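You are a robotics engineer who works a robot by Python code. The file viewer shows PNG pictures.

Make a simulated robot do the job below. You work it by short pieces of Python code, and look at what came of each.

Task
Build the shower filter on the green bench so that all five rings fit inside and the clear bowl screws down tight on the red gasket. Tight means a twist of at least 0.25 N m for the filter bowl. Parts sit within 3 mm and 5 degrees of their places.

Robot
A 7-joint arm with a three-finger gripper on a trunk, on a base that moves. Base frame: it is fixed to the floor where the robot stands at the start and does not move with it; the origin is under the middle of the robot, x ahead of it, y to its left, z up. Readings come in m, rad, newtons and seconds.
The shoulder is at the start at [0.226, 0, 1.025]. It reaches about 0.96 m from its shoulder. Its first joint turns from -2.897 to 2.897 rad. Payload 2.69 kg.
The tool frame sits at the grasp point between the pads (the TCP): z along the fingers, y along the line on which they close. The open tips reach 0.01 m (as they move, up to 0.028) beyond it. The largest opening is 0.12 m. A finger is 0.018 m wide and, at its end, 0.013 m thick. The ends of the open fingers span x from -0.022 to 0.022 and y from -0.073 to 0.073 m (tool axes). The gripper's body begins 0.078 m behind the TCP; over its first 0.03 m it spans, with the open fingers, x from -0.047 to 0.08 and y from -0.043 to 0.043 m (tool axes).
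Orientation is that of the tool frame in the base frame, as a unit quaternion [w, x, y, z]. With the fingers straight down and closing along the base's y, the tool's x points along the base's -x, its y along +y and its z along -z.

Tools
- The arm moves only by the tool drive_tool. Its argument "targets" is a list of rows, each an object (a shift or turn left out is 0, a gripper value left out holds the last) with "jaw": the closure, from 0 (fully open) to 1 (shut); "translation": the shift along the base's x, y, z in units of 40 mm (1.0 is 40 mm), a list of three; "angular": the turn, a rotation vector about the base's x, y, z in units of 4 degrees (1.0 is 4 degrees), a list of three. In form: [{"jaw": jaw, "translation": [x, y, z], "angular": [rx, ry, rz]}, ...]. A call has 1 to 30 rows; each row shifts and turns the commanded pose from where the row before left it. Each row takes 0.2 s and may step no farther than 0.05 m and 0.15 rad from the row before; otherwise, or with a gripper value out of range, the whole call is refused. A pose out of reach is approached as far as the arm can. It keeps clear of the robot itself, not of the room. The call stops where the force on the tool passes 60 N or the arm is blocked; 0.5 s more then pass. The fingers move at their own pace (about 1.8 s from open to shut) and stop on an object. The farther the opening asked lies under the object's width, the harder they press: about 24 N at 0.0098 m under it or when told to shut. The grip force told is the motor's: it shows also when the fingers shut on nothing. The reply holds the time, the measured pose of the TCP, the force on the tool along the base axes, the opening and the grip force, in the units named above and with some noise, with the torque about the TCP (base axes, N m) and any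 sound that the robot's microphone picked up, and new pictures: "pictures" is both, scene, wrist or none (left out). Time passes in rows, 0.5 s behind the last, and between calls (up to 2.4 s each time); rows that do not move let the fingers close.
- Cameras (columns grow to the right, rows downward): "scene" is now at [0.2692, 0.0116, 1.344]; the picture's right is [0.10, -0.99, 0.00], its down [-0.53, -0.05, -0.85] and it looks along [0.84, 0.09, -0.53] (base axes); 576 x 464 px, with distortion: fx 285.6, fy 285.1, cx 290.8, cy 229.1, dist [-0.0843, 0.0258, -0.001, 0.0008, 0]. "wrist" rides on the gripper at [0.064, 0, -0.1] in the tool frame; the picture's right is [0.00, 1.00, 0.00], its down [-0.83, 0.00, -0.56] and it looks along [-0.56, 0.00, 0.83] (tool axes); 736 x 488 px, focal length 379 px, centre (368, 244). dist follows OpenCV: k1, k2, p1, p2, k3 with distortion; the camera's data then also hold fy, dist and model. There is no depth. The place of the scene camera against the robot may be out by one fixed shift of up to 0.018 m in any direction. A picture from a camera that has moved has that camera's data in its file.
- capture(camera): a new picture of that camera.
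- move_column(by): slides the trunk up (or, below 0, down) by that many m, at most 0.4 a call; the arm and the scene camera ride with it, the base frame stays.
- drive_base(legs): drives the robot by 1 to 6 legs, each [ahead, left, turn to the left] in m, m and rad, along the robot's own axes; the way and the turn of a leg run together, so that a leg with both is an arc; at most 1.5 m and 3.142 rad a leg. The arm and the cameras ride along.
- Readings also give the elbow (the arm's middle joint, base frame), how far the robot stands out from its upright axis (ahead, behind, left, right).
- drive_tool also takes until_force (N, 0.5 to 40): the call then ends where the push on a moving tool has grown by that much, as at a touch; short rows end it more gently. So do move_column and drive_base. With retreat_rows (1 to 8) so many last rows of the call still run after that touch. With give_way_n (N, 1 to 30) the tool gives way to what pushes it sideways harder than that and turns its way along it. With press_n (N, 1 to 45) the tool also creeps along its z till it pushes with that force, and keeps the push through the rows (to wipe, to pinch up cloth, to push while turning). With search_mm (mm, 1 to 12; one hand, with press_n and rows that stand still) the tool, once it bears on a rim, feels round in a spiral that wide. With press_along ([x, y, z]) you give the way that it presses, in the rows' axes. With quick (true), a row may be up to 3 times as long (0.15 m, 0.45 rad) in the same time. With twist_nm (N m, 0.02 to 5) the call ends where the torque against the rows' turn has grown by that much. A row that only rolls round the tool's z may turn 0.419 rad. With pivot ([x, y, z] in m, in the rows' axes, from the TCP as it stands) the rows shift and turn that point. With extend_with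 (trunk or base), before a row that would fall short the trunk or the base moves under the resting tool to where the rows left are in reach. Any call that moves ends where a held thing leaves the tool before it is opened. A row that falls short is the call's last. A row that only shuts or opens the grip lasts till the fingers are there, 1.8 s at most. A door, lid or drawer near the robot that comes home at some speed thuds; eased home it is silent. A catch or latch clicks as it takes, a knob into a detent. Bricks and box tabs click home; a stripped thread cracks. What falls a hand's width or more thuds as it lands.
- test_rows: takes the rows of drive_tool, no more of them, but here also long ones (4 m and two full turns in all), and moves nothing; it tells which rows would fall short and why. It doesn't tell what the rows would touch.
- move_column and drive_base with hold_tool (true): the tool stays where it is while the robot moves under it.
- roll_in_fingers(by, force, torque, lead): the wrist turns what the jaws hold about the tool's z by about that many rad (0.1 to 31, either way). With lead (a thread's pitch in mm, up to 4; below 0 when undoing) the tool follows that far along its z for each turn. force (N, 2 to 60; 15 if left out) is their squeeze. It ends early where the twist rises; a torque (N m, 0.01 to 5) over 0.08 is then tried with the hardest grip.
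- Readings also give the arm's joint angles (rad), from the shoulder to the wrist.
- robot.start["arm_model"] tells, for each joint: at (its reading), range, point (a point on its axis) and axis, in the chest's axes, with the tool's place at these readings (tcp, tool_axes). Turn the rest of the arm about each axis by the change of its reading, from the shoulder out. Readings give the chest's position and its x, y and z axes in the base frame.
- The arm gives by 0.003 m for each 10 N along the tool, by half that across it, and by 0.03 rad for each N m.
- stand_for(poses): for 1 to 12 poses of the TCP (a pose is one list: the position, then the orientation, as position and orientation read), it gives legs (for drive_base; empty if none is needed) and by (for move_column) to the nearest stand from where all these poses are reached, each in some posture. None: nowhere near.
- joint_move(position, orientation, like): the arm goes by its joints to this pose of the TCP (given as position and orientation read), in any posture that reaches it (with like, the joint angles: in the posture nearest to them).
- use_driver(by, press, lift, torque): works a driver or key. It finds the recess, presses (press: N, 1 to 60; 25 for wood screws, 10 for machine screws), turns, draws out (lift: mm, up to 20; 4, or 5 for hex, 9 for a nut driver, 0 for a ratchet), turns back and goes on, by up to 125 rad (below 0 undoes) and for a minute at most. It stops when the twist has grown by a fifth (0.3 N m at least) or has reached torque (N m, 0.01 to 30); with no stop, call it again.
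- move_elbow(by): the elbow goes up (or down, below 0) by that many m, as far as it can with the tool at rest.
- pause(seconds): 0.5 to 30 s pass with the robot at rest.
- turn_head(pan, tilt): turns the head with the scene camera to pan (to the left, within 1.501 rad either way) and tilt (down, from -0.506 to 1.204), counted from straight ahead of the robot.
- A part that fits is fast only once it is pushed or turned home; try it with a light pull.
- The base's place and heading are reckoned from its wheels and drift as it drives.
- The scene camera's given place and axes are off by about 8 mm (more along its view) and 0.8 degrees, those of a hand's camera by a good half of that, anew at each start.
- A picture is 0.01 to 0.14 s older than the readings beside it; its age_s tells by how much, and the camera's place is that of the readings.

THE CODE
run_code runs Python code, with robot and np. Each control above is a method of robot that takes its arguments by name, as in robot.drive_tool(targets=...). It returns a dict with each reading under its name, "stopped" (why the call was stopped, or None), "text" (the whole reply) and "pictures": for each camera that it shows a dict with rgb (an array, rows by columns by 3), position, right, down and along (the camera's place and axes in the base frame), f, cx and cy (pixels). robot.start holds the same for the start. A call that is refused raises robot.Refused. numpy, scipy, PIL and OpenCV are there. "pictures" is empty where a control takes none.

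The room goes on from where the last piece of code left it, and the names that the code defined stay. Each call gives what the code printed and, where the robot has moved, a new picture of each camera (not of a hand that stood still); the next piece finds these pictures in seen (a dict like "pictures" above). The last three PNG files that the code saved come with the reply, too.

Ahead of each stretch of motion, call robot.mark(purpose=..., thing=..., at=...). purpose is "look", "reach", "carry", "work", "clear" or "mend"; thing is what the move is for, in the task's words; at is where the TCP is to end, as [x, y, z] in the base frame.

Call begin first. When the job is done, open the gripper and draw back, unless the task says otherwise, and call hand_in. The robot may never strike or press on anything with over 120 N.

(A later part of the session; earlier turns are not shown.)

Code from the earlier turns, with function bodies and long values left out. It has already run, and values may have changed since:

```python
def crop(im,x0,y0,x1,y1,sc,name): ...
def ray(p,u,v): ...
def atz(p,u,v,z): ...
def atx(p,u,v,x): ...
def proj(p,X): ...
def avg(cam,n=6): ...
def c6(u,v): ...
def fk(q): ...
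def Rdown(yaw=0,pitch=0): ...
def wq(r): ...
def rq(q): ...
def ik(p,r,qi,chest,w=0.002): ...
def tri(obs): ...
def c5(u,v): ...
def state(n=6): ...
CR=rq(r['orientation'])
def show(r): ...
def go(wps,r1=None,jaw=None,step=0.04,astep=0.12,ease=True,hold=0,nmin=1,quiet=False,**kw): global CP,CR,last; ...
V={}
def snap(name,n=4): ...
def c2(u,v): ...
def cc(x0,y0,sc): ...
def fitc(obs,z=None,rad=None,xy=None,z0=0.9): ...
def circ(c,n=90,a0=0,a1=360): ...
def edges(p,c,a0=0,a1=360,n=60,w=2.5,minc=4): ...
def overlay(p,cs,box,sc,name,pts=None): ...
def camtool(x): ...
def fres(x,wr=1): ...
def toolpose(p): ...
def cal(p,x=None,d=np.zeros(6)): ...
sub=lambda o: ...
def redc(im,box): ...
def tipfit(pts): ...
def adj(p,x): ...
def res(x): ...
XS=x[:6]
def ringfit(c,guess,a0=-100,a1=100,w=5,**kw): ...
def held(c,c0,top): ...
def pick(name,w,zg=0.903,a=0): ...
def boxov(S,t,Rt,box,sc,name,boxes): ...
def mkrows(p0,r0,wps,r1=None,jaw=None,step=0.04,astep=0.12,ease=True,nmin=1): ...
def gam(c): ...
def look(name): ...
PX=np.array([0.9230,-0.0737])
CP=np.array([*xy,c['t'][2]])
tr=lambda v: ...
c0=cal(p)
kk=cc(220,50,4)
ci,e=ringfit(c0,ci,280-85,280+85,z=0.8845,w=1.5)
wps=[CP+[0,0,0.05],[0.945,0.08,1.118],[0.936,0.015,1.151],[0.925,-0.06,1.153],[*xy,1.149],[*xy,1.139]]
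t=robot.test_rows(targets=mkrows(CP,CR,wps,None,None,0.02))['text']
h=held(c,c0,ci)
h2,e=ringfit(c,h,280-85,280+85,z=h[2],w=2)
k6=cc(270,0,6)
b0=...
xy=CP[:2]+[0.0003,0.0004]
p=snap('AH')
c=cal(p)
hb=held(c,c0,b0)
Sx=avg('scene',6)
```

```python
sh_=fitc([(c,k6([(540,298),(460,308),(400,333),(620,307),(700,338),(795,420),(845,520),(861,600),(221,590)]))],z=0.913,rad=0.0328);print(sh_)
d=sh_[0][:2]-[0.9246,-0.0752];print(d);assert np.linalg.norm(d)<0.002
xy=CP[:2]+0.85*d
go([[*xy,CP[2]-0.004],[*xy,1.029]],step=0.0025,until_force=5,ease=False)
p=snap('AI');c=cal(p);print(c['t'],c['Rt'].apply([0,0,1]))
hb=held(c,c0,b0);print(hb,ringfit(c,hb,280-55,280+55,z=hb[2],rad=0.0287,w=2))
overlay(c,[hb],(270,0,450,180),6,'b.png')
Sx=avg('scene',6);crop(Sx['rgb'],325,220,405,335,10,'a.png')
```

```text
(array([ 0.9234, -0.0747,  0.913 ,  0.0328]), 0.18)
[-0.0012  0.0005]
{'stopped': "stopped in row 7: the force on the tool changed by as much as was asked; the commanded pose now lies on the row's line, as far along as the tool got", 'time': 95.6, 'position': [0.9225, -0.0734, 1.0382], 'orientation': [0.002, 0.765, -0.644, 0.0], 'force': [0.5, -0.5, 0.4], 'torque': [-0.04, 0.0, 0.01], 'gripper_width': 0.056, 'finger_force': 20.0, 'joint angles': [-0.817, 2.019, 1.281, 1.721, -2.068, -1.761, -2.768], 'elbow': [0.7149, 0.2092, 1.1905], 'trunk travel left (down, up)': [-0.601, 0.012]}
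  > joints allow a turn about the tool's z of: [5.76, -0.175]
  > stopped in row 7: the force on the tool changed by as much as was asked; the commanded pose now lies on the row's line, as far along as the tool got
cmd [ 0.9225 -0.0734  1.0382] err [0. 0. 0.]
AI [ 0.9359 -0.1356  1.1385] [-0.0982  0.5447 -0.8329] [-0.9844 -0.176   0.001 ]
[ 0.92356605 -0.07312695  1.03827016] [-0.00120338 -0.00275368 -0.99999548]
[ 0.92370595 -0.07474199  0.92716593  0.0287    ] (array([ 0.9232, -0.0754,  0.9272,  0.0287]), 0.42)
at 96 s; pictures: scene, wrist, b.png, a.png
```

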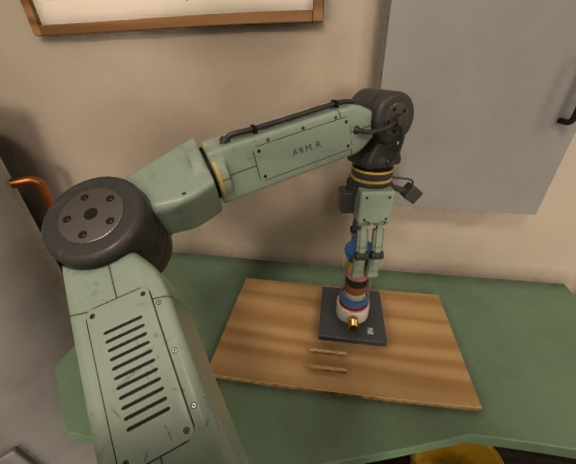

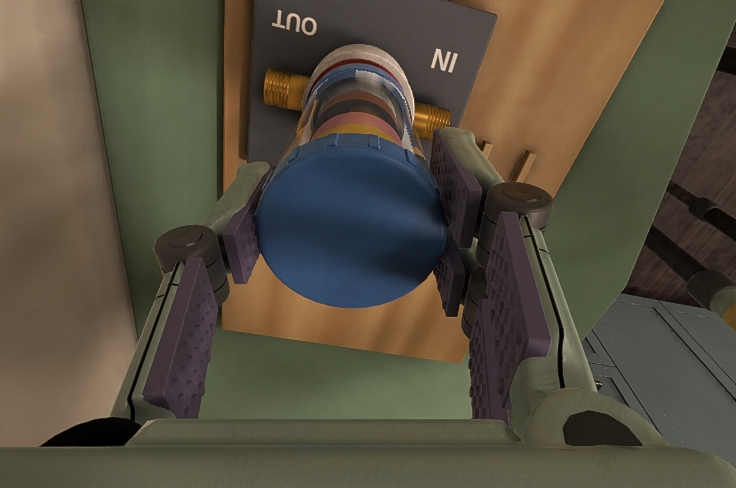

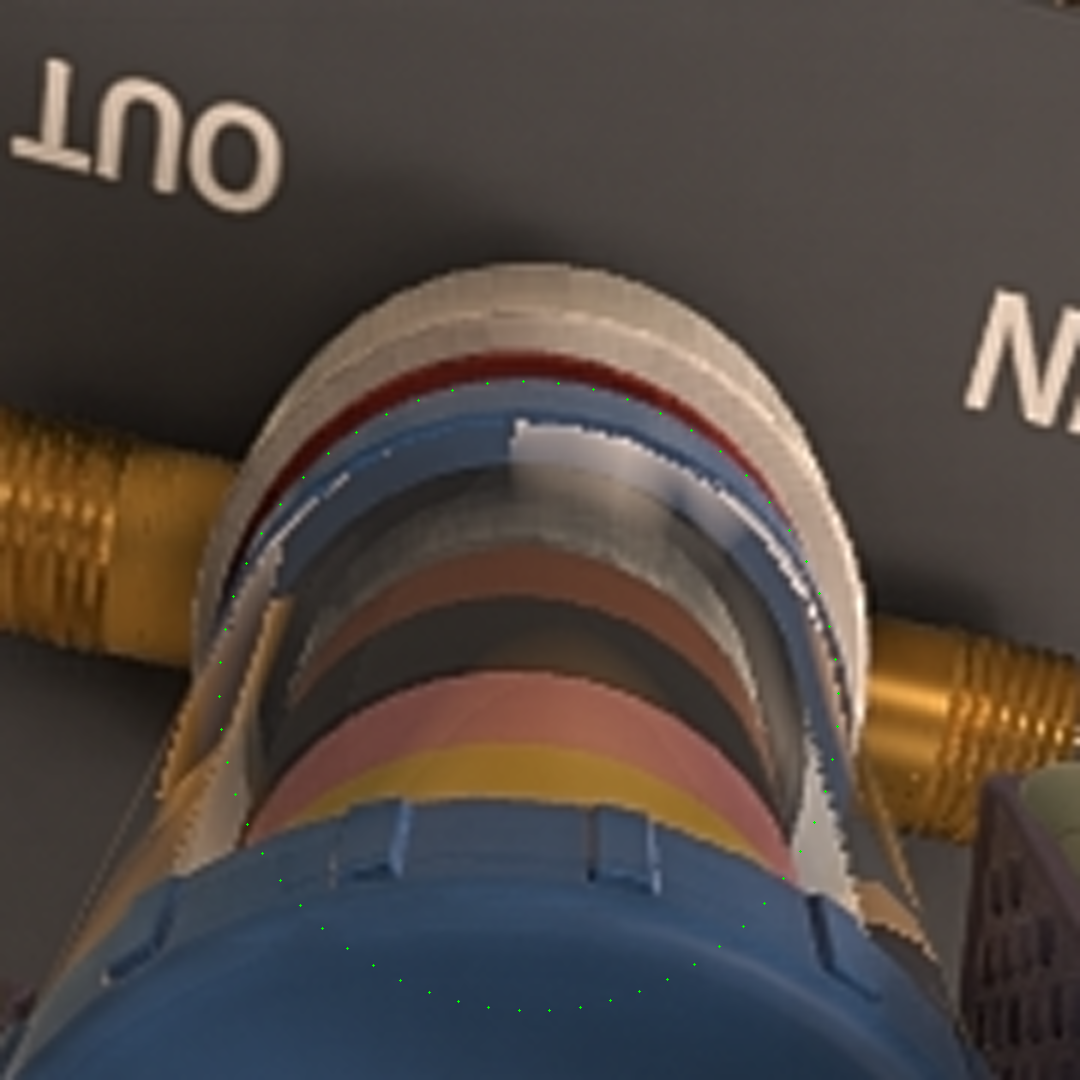

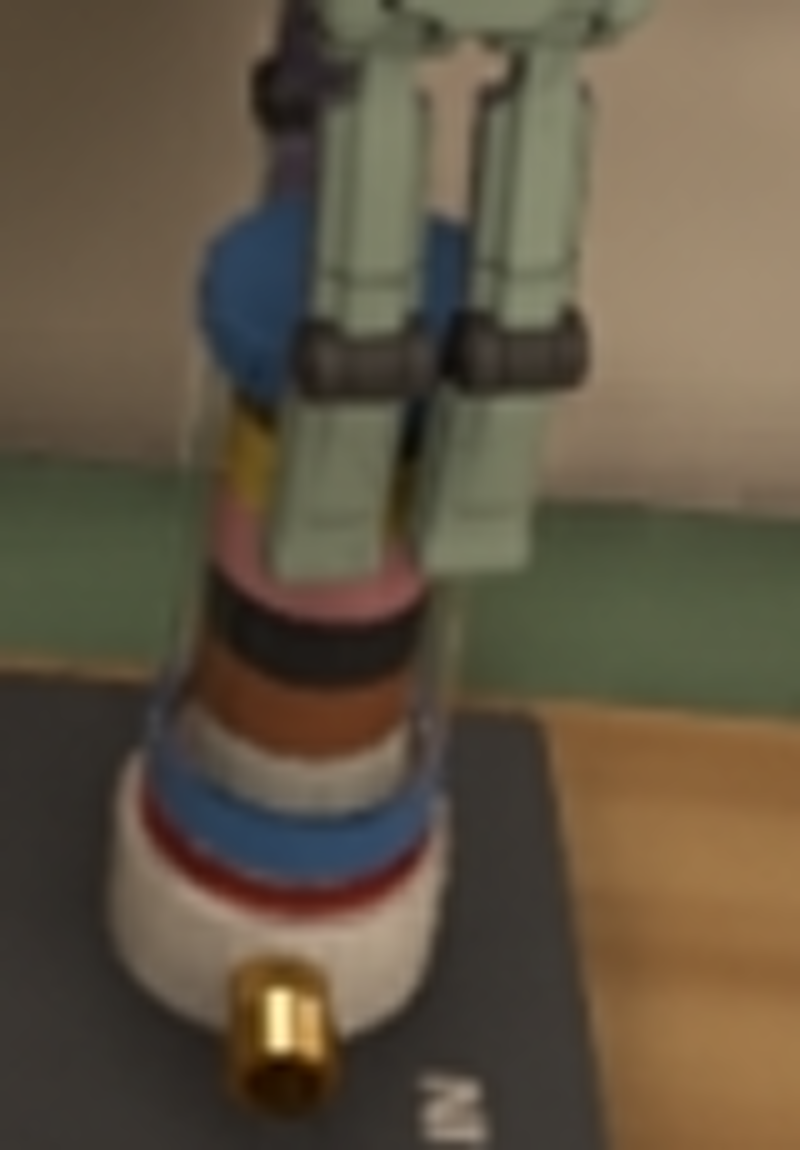

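```python
rows=[{'angular':[0,0,-np.degrees(0.28)/4]} for i in range(20)]
t=robot.test_rows(targets=rows)['text'];print(t);assert t.startswith('every')
robot.mark(purpose="work",thing="clear bowl",at=[0.923,-0.074,1.028])
last=robot.drive_tool(targets=rows,press_n=6,twist_nm=0.15);show(last)
def status(nm):
    global CP,CR
    CP=np.array(last['position']);CR=rq(last['orientation'])
    p=snap(nm);c=cal(p);a=np.degrees(np.arctan2(*c['Rt'].apply([-1,0,0])[1::-1]));print(c['t'],c['Rt'].apply([0,0,1]),'yaw',a)
    crop(p['rgb'],240,0,480,320,4,'b.png')
    Sx=avg('scene',6);V['s'+nm]=Sx;crop(Sx['rgb'],325,220,405,335,10,'a.png');return c
V['sAI']=Sx
c=status('AJ')
```

```text
every row is in reach
{'stopped': None, 'time': 100.0, 'position': [0.9225, -0.0737, 1.0374], 'orientation': [0.002, 0.937, -0.348, 0.0], 'force': [1.3, -1.2, 4.9], 'torque': [0.01, -0.02, 0.08], 'gripper_width': 0.056, 'finger_force': 20.0, 'joint angles': [-0.698, 1.742, 1.063, 1.728, -1.847, -2.033, 2.709], 'elbow': [0.76, 0.2033, 1.1032], 'trunk travel left (down, up)': [-0.601, 0.012]}
  > joints allow a turn about the tool's z of: [0.175, -5.76]
AJ [ 0.9722 -0.1131  1.1367] [-0.4235  0.3581 -0.8321] [-0.6484 -0.7613  0.0023]
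[ 0.92298314 -0.07275103  1.03701125] [-8.90254544e-04 -2.91568274e-03 -9.99995353e-01] yaw 139.47071990546218
at 100 s; pictures: scene, wrist, b.png, a.png
```

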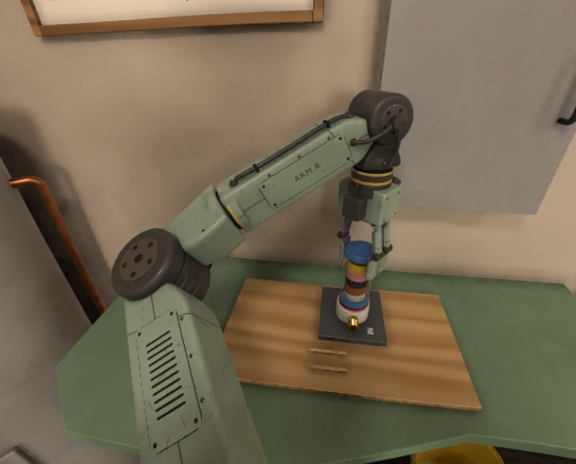

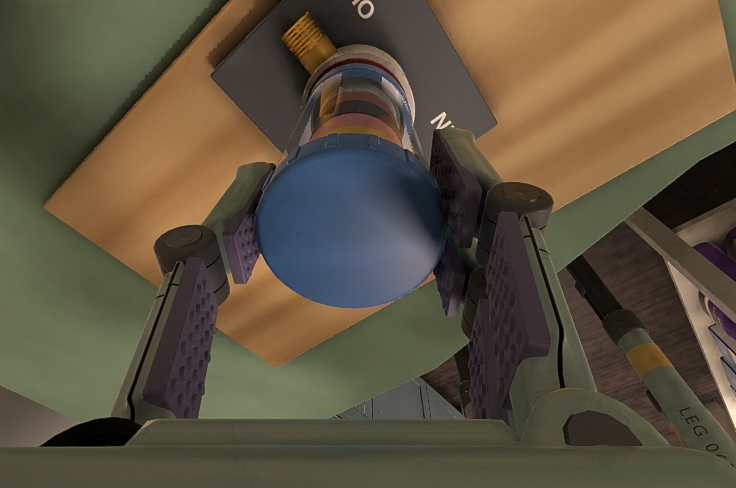

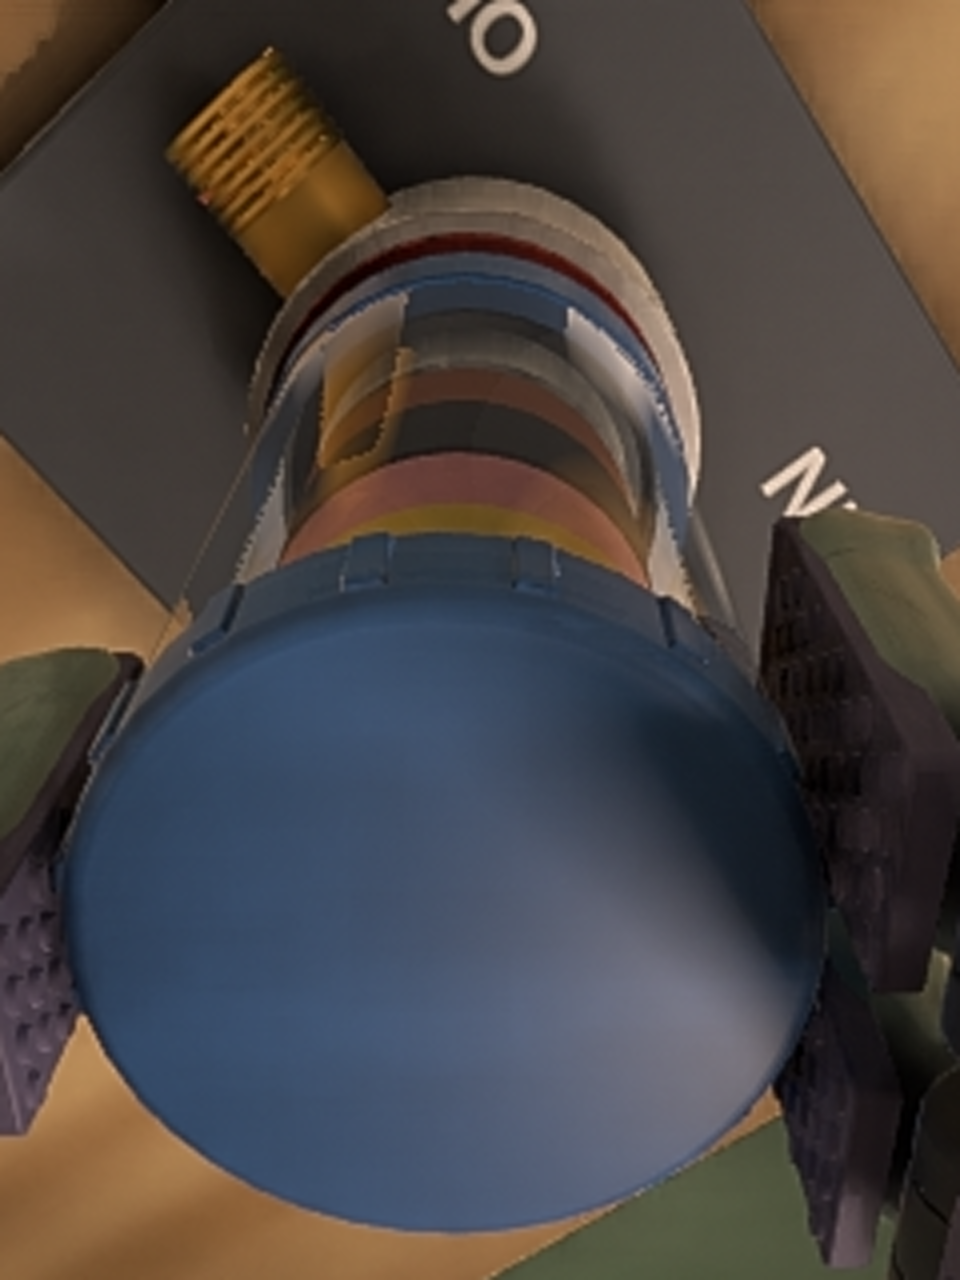

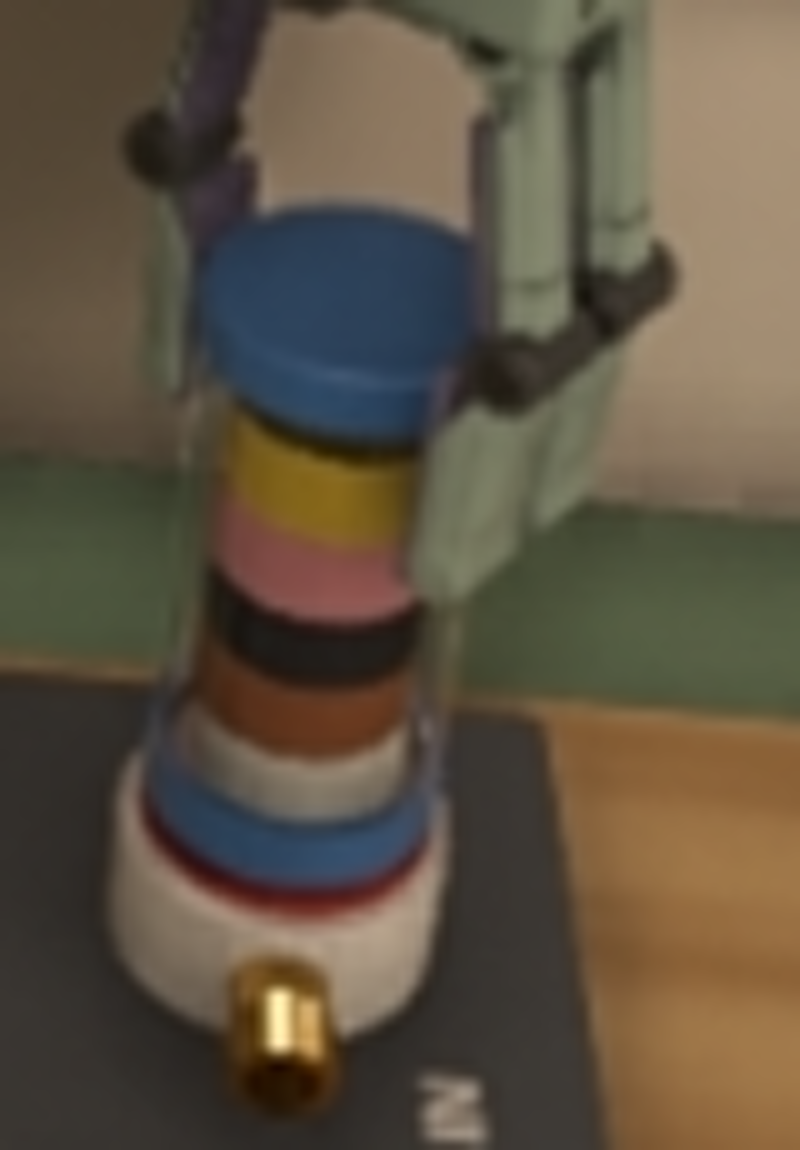

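```python
def collar_v(S):
    a=S['rgb'][285:318,350:358].astype(float);b=(a[...,2]-a[...,0]).mean(1);i=b.argmax();out=[]
    th=b.max()-0.5*(b.max()-(-25))
    j=i
    while b[j]>th: j-=1
    out.append(285+j+(th-b[j])/(b[j+1]-b[j]))
    a=S['rgb'][236:256,356:362].astype(float);b=(a[...,2]-a[...,0]).mean(1);th=(b[:3].mean()+b[-4:].mean())/2;j=np.argmax(b>th)-1
    out.append(236+j+(th-b[j])/(b[j+1]-b[j]))
    sa=adj(S,XS);return np.round(out,2),round(atx(sa,353.5,out[0],0.9232-0.0247)[2],4),round(atx(sa,358.5,out[1],0.9232+0.028)[2],4)
print(collar_v(V['sAI']),collar_v(V['sAJ']))
def rewind(ang=5.6,shift=(0,0,0.0015),jaw=0.61):
    global last
    n=int(np.ceil(ang/0.401))
    rows=[{'jaw':0.44,'translation':(np.array(shift)/0.04).tolist()},{'jaw':0.44}]+[{'angular':[0,0,np.degrees(ang/n)/4]} for i in range(n)]+[{},{'jaw':jaw}]
    last=robot.drive_tool(targets=rows);show(last)
def stroke(ang=5.6,per=0.28,tw=0.15,press=5):
    global last
    n=int(np.ceil(ang/per-1e-6))
    last=robot.drive_tool(targets=[{'angular':[0,0,-np.degrees(ang/n)/4]} for i in range(n)],press_n=press,twist_nm=tw);show(last)
rewind(shift=(0.0002,-0.0005,0.0015));assert not last['stopped'] and last['finger_force']>10
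c=status('AK');print(collar_v(V['sAK']))
stroke();c=status('AL');print(collar_v(V['sAL']))
```

```text
(array([300.85, 239.24]), np.float64(0.939), np.float64(1.0465)) (array([301.53, 240.26]), np.float64(0.9373), np.float64(1.0444))
{'stopped': None, 'time': 104.4, 'position': [0.9227, -0.0729, 1.037], 'orientation': [0.001, 0.766, -0.642, -0.002], 'force': [0.0, -0.4, 0.6], 'torque': [0.03, 0.03, 0.07], 'gripper_width': 0.056, 'finger_force': 21.6, 'joint angles': [-0.827, 2.056, 1.314, 1.723, -2.098, -1.726, -2.752], 'elbow': [0.7093, 0.2076, 1.2005], 'trunk travel left (down, up)': [-0.601, 0.012]}
  > mean force: [-0.46, 0.04, -0.14]
  > joints allow a turn about the tool's z of: [5.76, -0.175]
AK [ 0.9357 -0.1367  1.136 ] [-0.1035  0.5475 -0.8304] [-0.9838 -0.1791  0.0045]
[ 0.92328217 -0.0732523   1.03656282] [-0.00466284  0.00113481 -0.99998849] yaw 100.2327205972041
(array([301.18, 239.42]), np.float64(0.9374), np.float64(1.0454))
{'stopped': None, 'time': 108.9, 'position': [0.924, -0.0732, 1.0335], 'orientation': [0.001, 0.937, -0.349, 0.0], 'force': [-0.1, 0.4, 4.4], 'torque': [0.01, 0.07, 0.03], 'gripper_width': 0.056, 'finger_force': 20.8, 'joint angles': [-0.698, 1.737, 1.063, 1.73, -1.845, -2.032, 2.709], 'elbow': [0.7626, 0.2022, 1.0976], 'trunk travel left (down, up)': [-0.601, 0.012]}
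  > joints allow a turn about the tool's z of: [0.175, -5.76]
AL [ 0.972  -0.1146  1.135 ] [-0.4242  0.3586 -0.8316] [-0.651  -0.7591  0.0047]
[ 0.92362578 -0.07318615  1.03424166] [-0.00225093 -0.003034   -0.99999286] yaw 139.3037687912733
(array([301.8 , 240.62]), np.float64(0.9357), np.float64(1.0427))
at 109 s; pictures: scene, wrist, b.png, a.png
```

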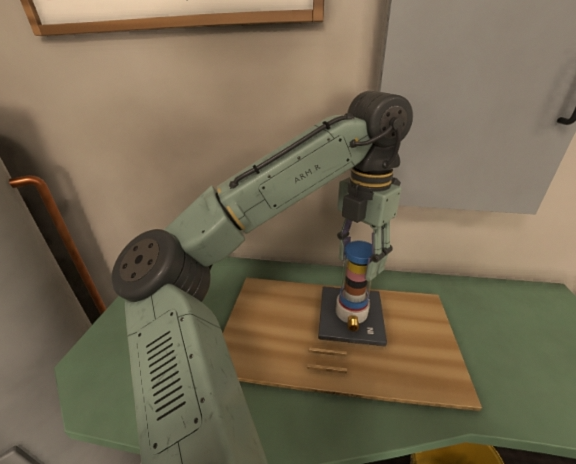

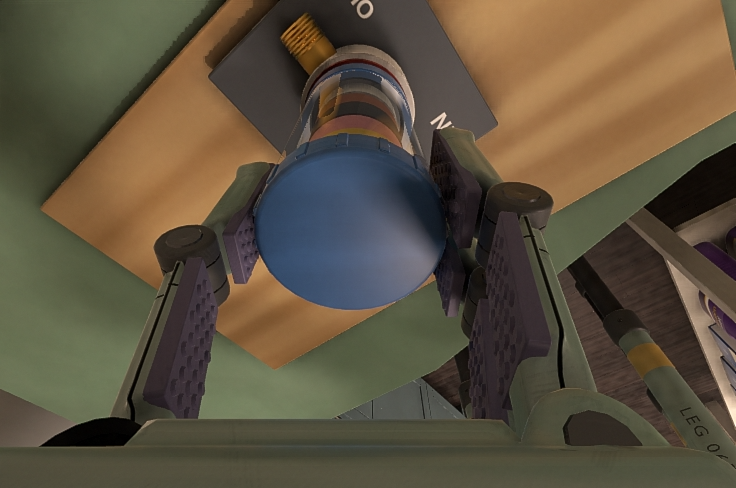

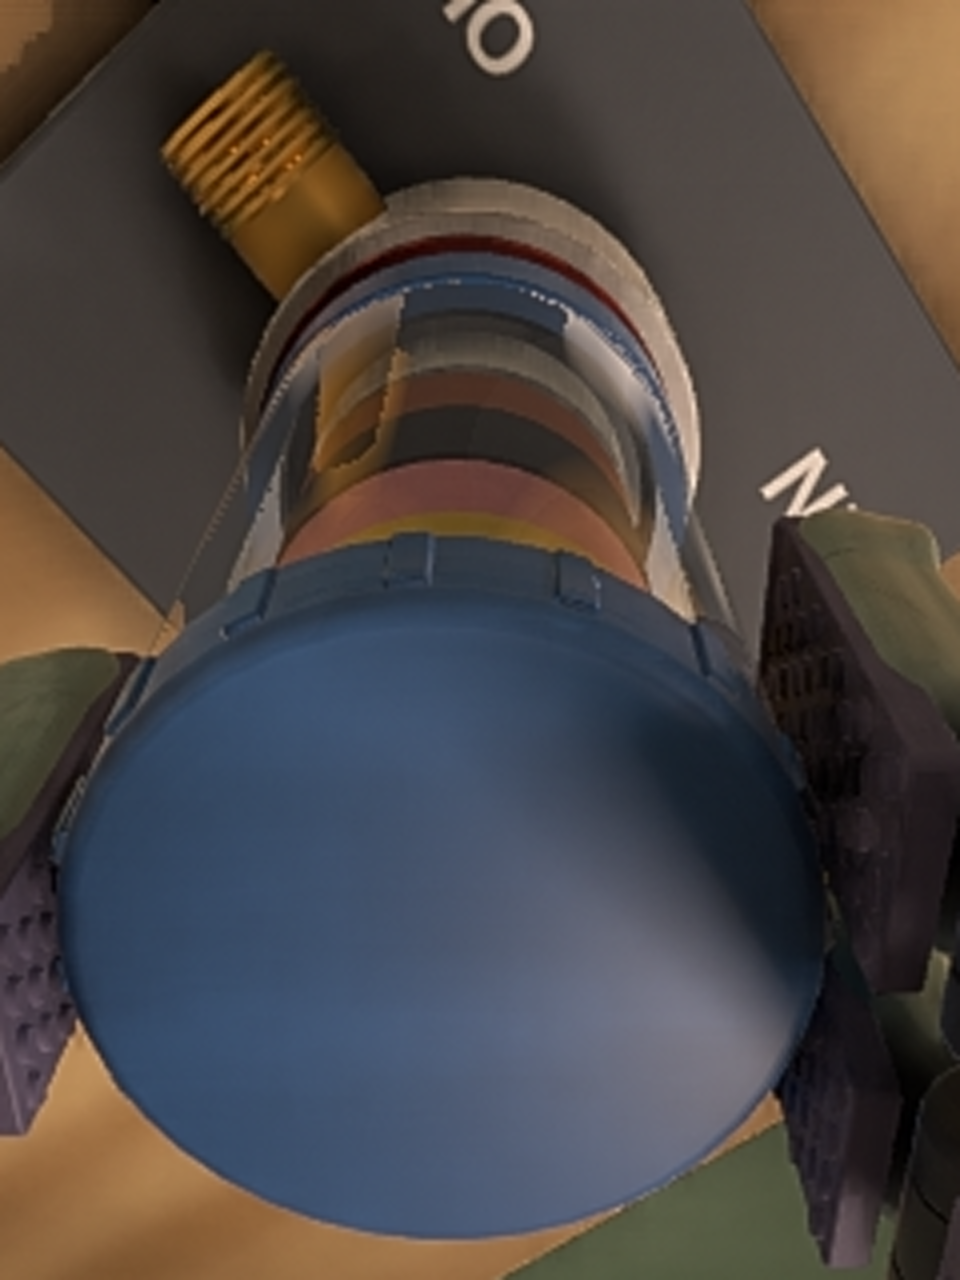

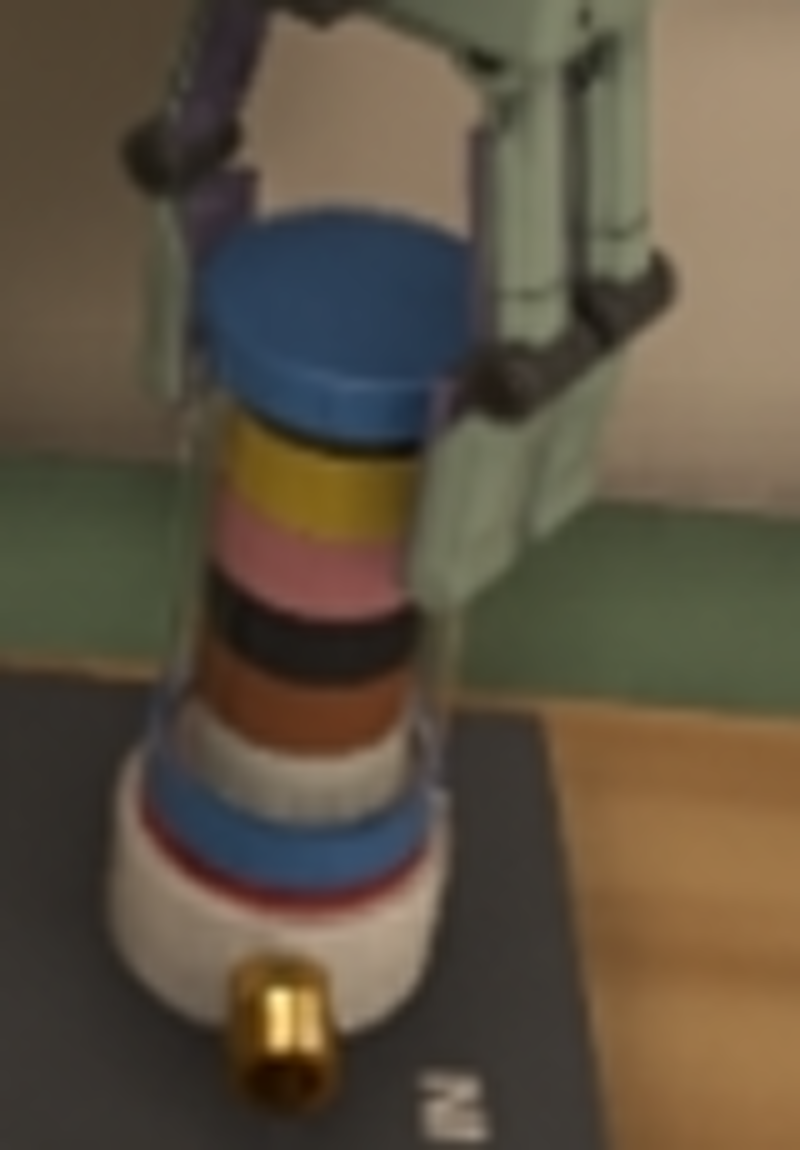

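```python
for i in range(2):
    rewind(shift=(0,0,0.0018),jaw=0.572);assert not last['stopped'] and last['finger_force']>5
    stroke();c=status('AM%d'%i);print(collar_v(V['sAM%d'%i]))
    if last['stopped'] or abs(last['torque'][2])>0.13: break
```

```text
{'stopped': None, 'time': 113.2, 'position': [0.9241, -0.0734, 1.0332], 'orientation': [0.0, 0.766, -0.643, -0.002], 'force': [0.9, 0.4, 0.5], 'torque': [-0.01, 0.0, 0.01], 'gripper_width': 0.056, 'finger_force': 10.5, 'joint angles': [-0.829, 2.056, 1.316, 1.728, -2.096, -1.721, -2.754], 'elbow': [0.7088, 0.208, 1.1974], 'trunk travel left (down, up)': [-0.601, 0.013]}
  > mean force: [0.03, 0.1, -0.19]
  > joints allow a turn about the tool's z of: [5.76, -0.175]
{'stopped': None, 'time': 117.7, 'position': [0.9235, -0.0744, 1.0327], 'orientation': [0.0, 0.937, -0.348, 0.003], 'force': [-0.1, 1.7, 2.9], 'torque': [-0.01, 0.02, 0.05], 'gripper_width': 0.056, 'finger_force': 10.5, 'joint angles': [-0.698, 1.73, 1.061, 1.738, -1.836, -2.032, 2.702], 'elbow': [0.7606, 0.2016, 1.0954], 'trunk travel left (down, up)': [-0.601, 0.013]}
  > joints allow a turn about the tool's z of: [0.175, -5.76]
AM0 [ 0.9715 -0.1146  1.1316] [-0.42    0.3573 -0.8342] [-6.484e-01 -7.614e-01  3.000e-04]
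[ 0.92338901 -0.07385479  1.03198591] [ 0.00424529 -0.00295742 -0.99998662] yaw 139.47405064574323
(array([302.49, 241.3 ]), np.float64(0.9335), np.float64(1.0408))
{'stopped': None, 'time': 122.0, 'position': [0.9229, -0.0738, 1.0311], 'orientation': [0.0, 0.768, -0.641, -0.001], 'force': [0.9, -0.3, -0.4], 'torque': [0.02, 0.03, 0.0], 'gripper_width': 0.0565, 'finger_force': 11.9, 'joint angles': [-0.826, 2.04, 1.309, 1.733, -2.082, -1.728, -2.766], 'elbow': [0.7107, 0.2107, 1.1933], 'trunk travel left (down, up)': [-0.6, 0.013]}
  > mean force: [0.71, -0.16, -0.11]
  > joints allow a turn about the tool's z of: [5.76, -0.175]
{'stopped': 'stopped in row 10: the torque grew by the amount asked; the commanded pose is now the measured one', 'time': 124.4, 'position': [0.9235, -0.074, 1.0297], 'orientation': [0.002, 0.231, 0.973, 0.001], 'force': [3.2, -0.9, -0.3], 'torque': [0.11, -0.11, -0.24], 'gripper_width': 0.0564, 'finger_force': 11.9, 'joint angles': [-0.705, 1.744, 1.077, 1.74, -1.843, -2.018, -0.681], 'elbow': [0.7618, 0.2038, 1.1011], 'trunk travel left (down, up)': [-0.6, 0.013]}
  > joints allow a turn about the tool's z of: [3.665, -2.443]
  > stopped in row 10: the torque grew by the amount asked; the commanded pose is now the measured one
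AM1 [ 0.8648 -0.0458  1.1304] [ 0.5001 -0.2455 -0.8305] [0.4447 0.8957 0.003 ]
[ 0.92295958 -0.07410251  1.03012709] [ 0.00347314  0.00159139 -0.9999927 ] yaw -26.50758325918657
(array([302.78, 241.76]), np.float64(0.9326), np.float64(1.0395))
at 124 s; pictures: scene, wrist, b.png, a.png
```

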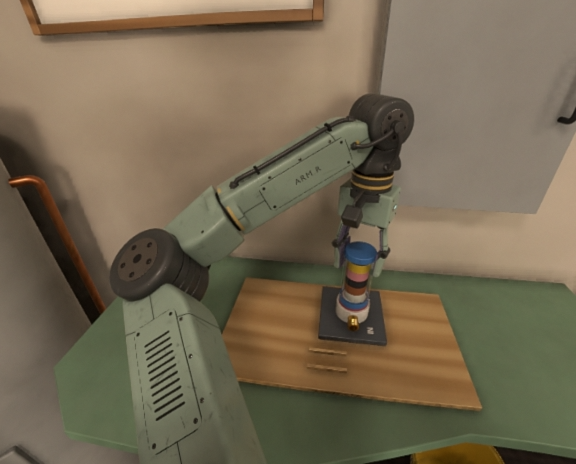

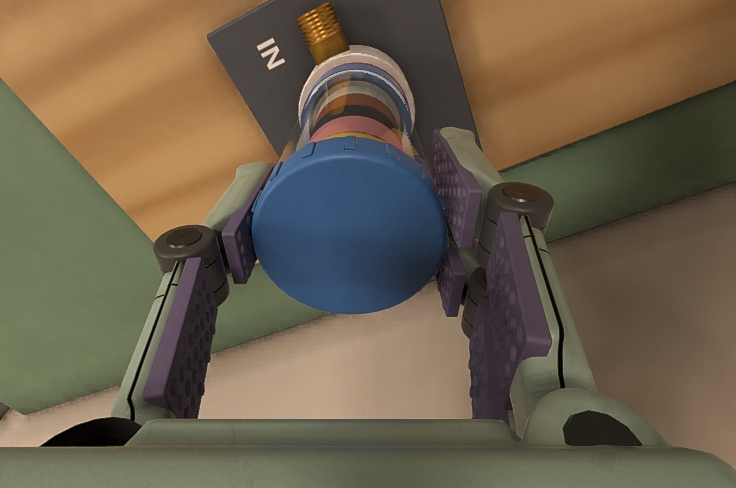

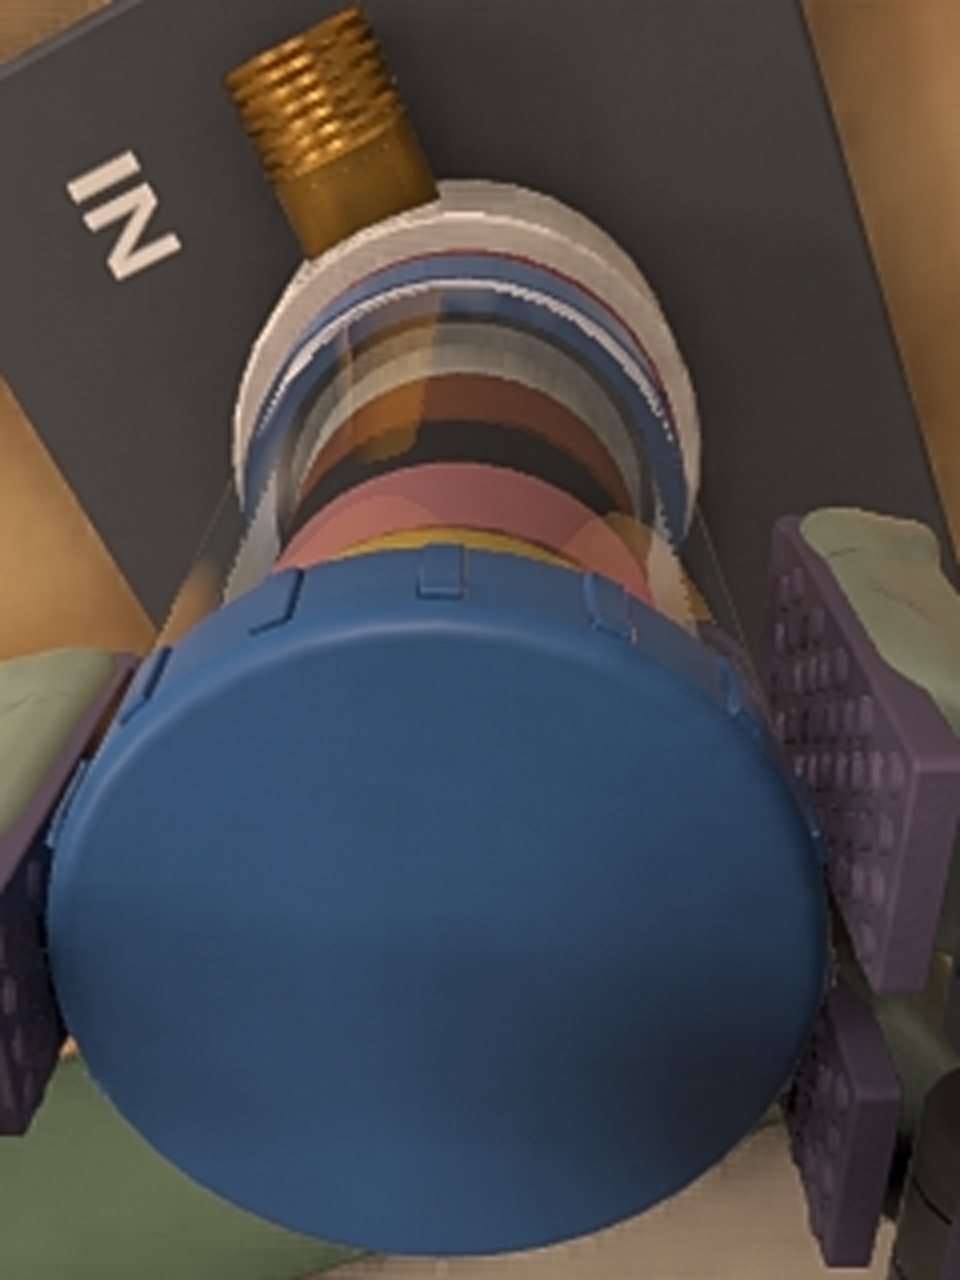

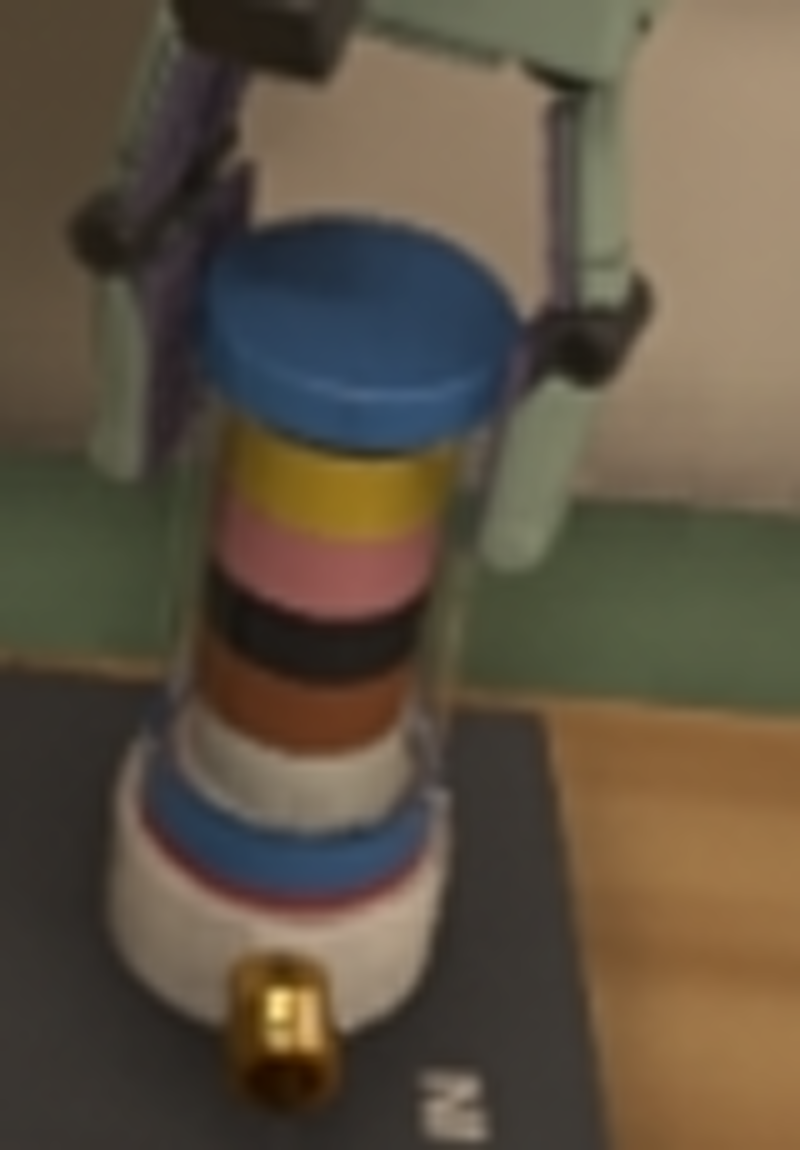

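```python
last=robot.drive_tool(targets=[{'jaw':0.62}]+[{'angular':[0,0,-np.degrees(0.015)/4]} for i in range(20)],twist_nm=0.4);show(last)
c=status('AN');print(collar_v(V['sAN']))
```

```text
{'stopped': 'stopped in row 7: the torque grew by the amount asked; the commanded pose is now the measured one', 'time': 127.1, 'position': [0.9235, -0.0739, 1.0297], 'orientation': [0.0, 0.256, 0.967, 0.002], 'force': [0.0, 0.3, 0.9], 'torque': [-0.04, 0.02, -0.04], 'gripper_width': 0.0564, 'finger_force': 22.4, 'joint angles': [-0.756, 1.85, 1.168, 1.738, -1.93, -1.906, -0.586], 'elbow': [0.7429, 0.213, 1.1362], 'trunk travel left (down, up)': [-0.6, 0.014]}
  > joints allow a turn about the tool's z of: [3.491, -2.443]
  > stopped in row 7: the torque grew by the amount asked; the commanded pose is now the measured one
AN [ 0.8678 -0.0414  1.1288] [ 0.485  -0.2702 -0.8317] [0.492  0.8706 0.0041]
[ 0.92356511 -0.07323449  1.0292313 ] [ 0.00145919  0.00378734 -0.99999176] yaw -29.533548460626285
(array([302.82, 241.78]), np.float64(0.9326), np.float64(1.0397))
at 127 s; pictures: scene, wrist, b.png, a.png
```

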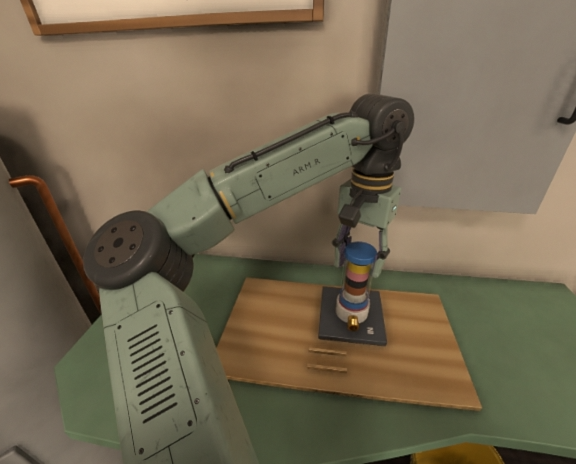

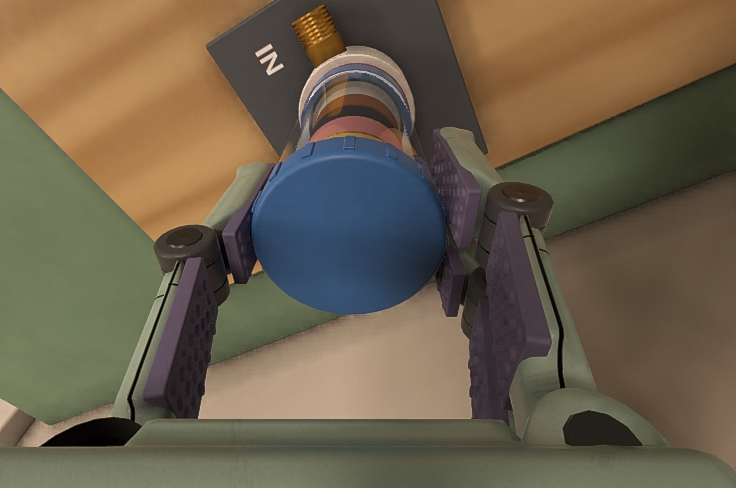

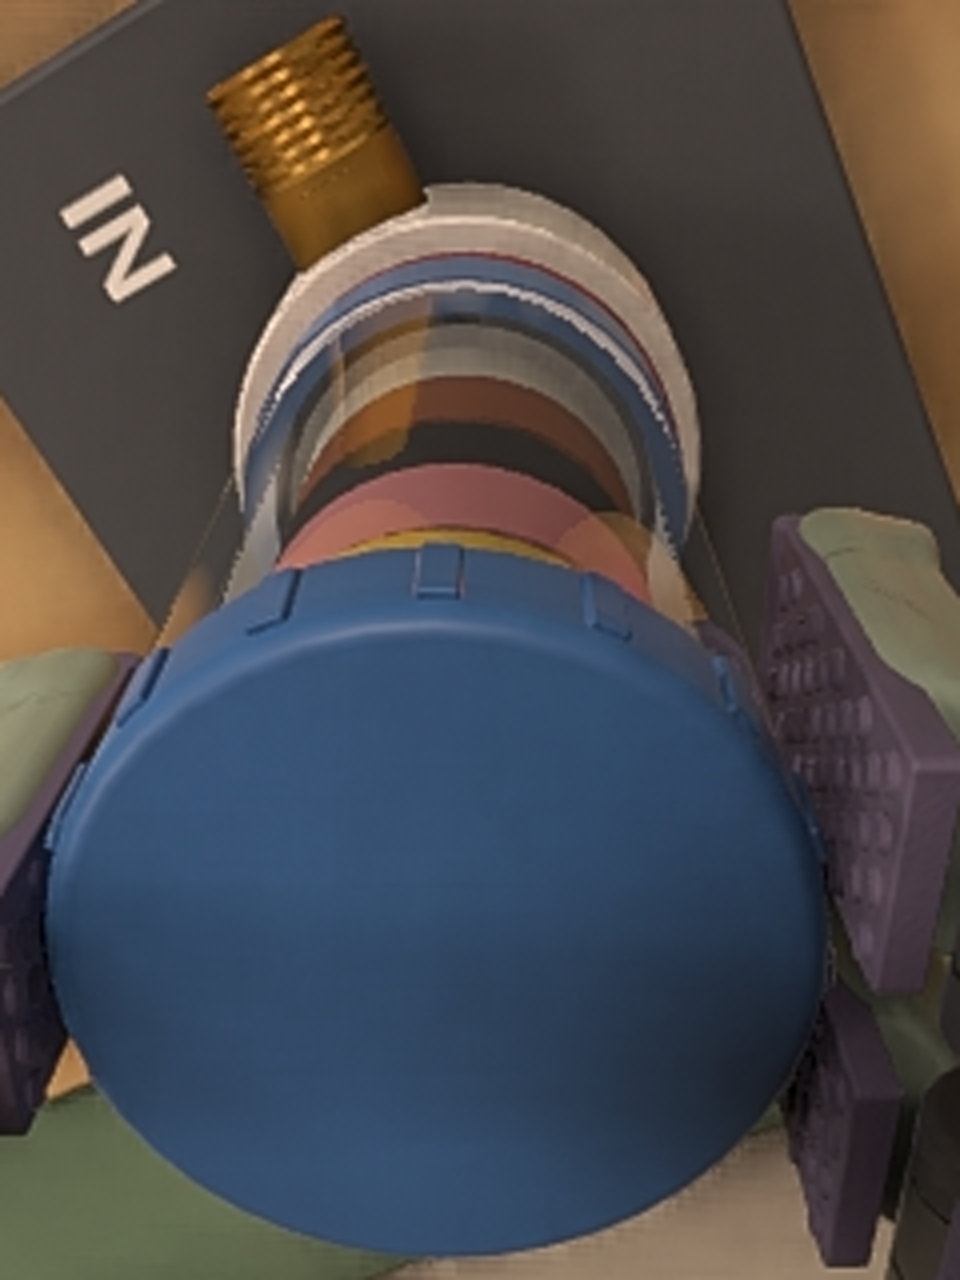

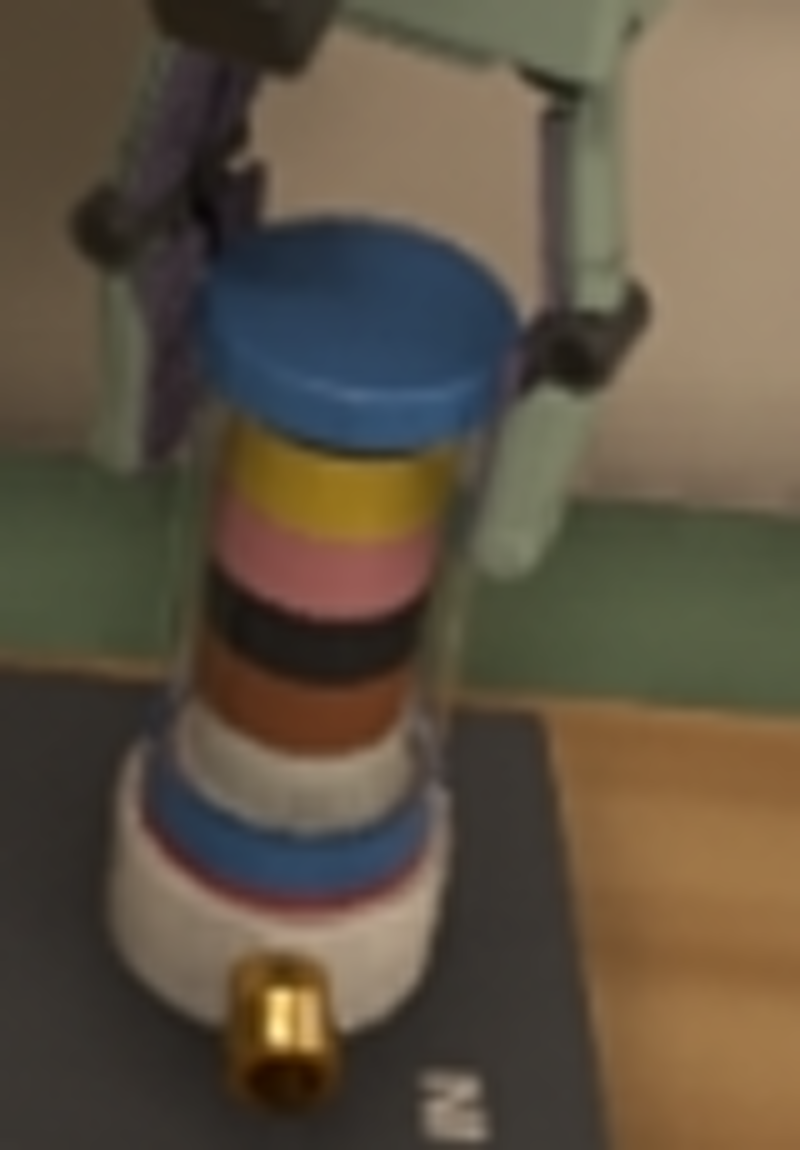

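```python
for i in range(4):
    last=robot.drive_tool(targets=[{'angular':[0,0,-np.degrees(0.015)/4]} for k_ in range(5)],twist_nm=0.55 if i==0 else 0.25);show(last)
    if last['stopped'] or last['torque'][2]>0.39: break
c=status('AO');print(collar_v(V['sAO']))
```

```text
{'stopped': 'stopped in row 5: the torque grew by the amount asked; the commanded pose is now the measured one', 'time': 128.9, 'position': [0.9236, -0.074, 1.0297], 'orientation': [0.0, 0.277, 0.961, 0.002], 'force': [-0.2, -0.6, -0.1], 'torque': [0.04, -0.02, 0.04], 'gripper_width': 0.0564, 'finger_force': 23.5, 'joint angles': [-0.773, 1.894, 1.201, 1.737, -1.963, -1.864, -0.527], 'elbow': [0.7352, 0.2129, 1.1493], 'trunk travel left (down, up)': [-0.6, 0.013]}
  > joints allow a turn about the tool's z of: [3.491, -2.618]
  > stopped in row 5: the torque grew by the amount asked; the commanded pose is now the measured one
AO [ 0.8684 -0.0412  1.1295] [ 0.4729 -0.2911 -0.8316] [0.5284 0.8489 0.0033]
[ 0.92321247 -0.07438942  1.02958403] [ 0.00141696  0.00322913 -0.99999378] yaw -31.986194125210876
(array([302.61, 241.4 ]), np.float64(0.9325), np.float64(1.0399))
at 129 s; pictures: scene, wrist, b.png, a.png
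```

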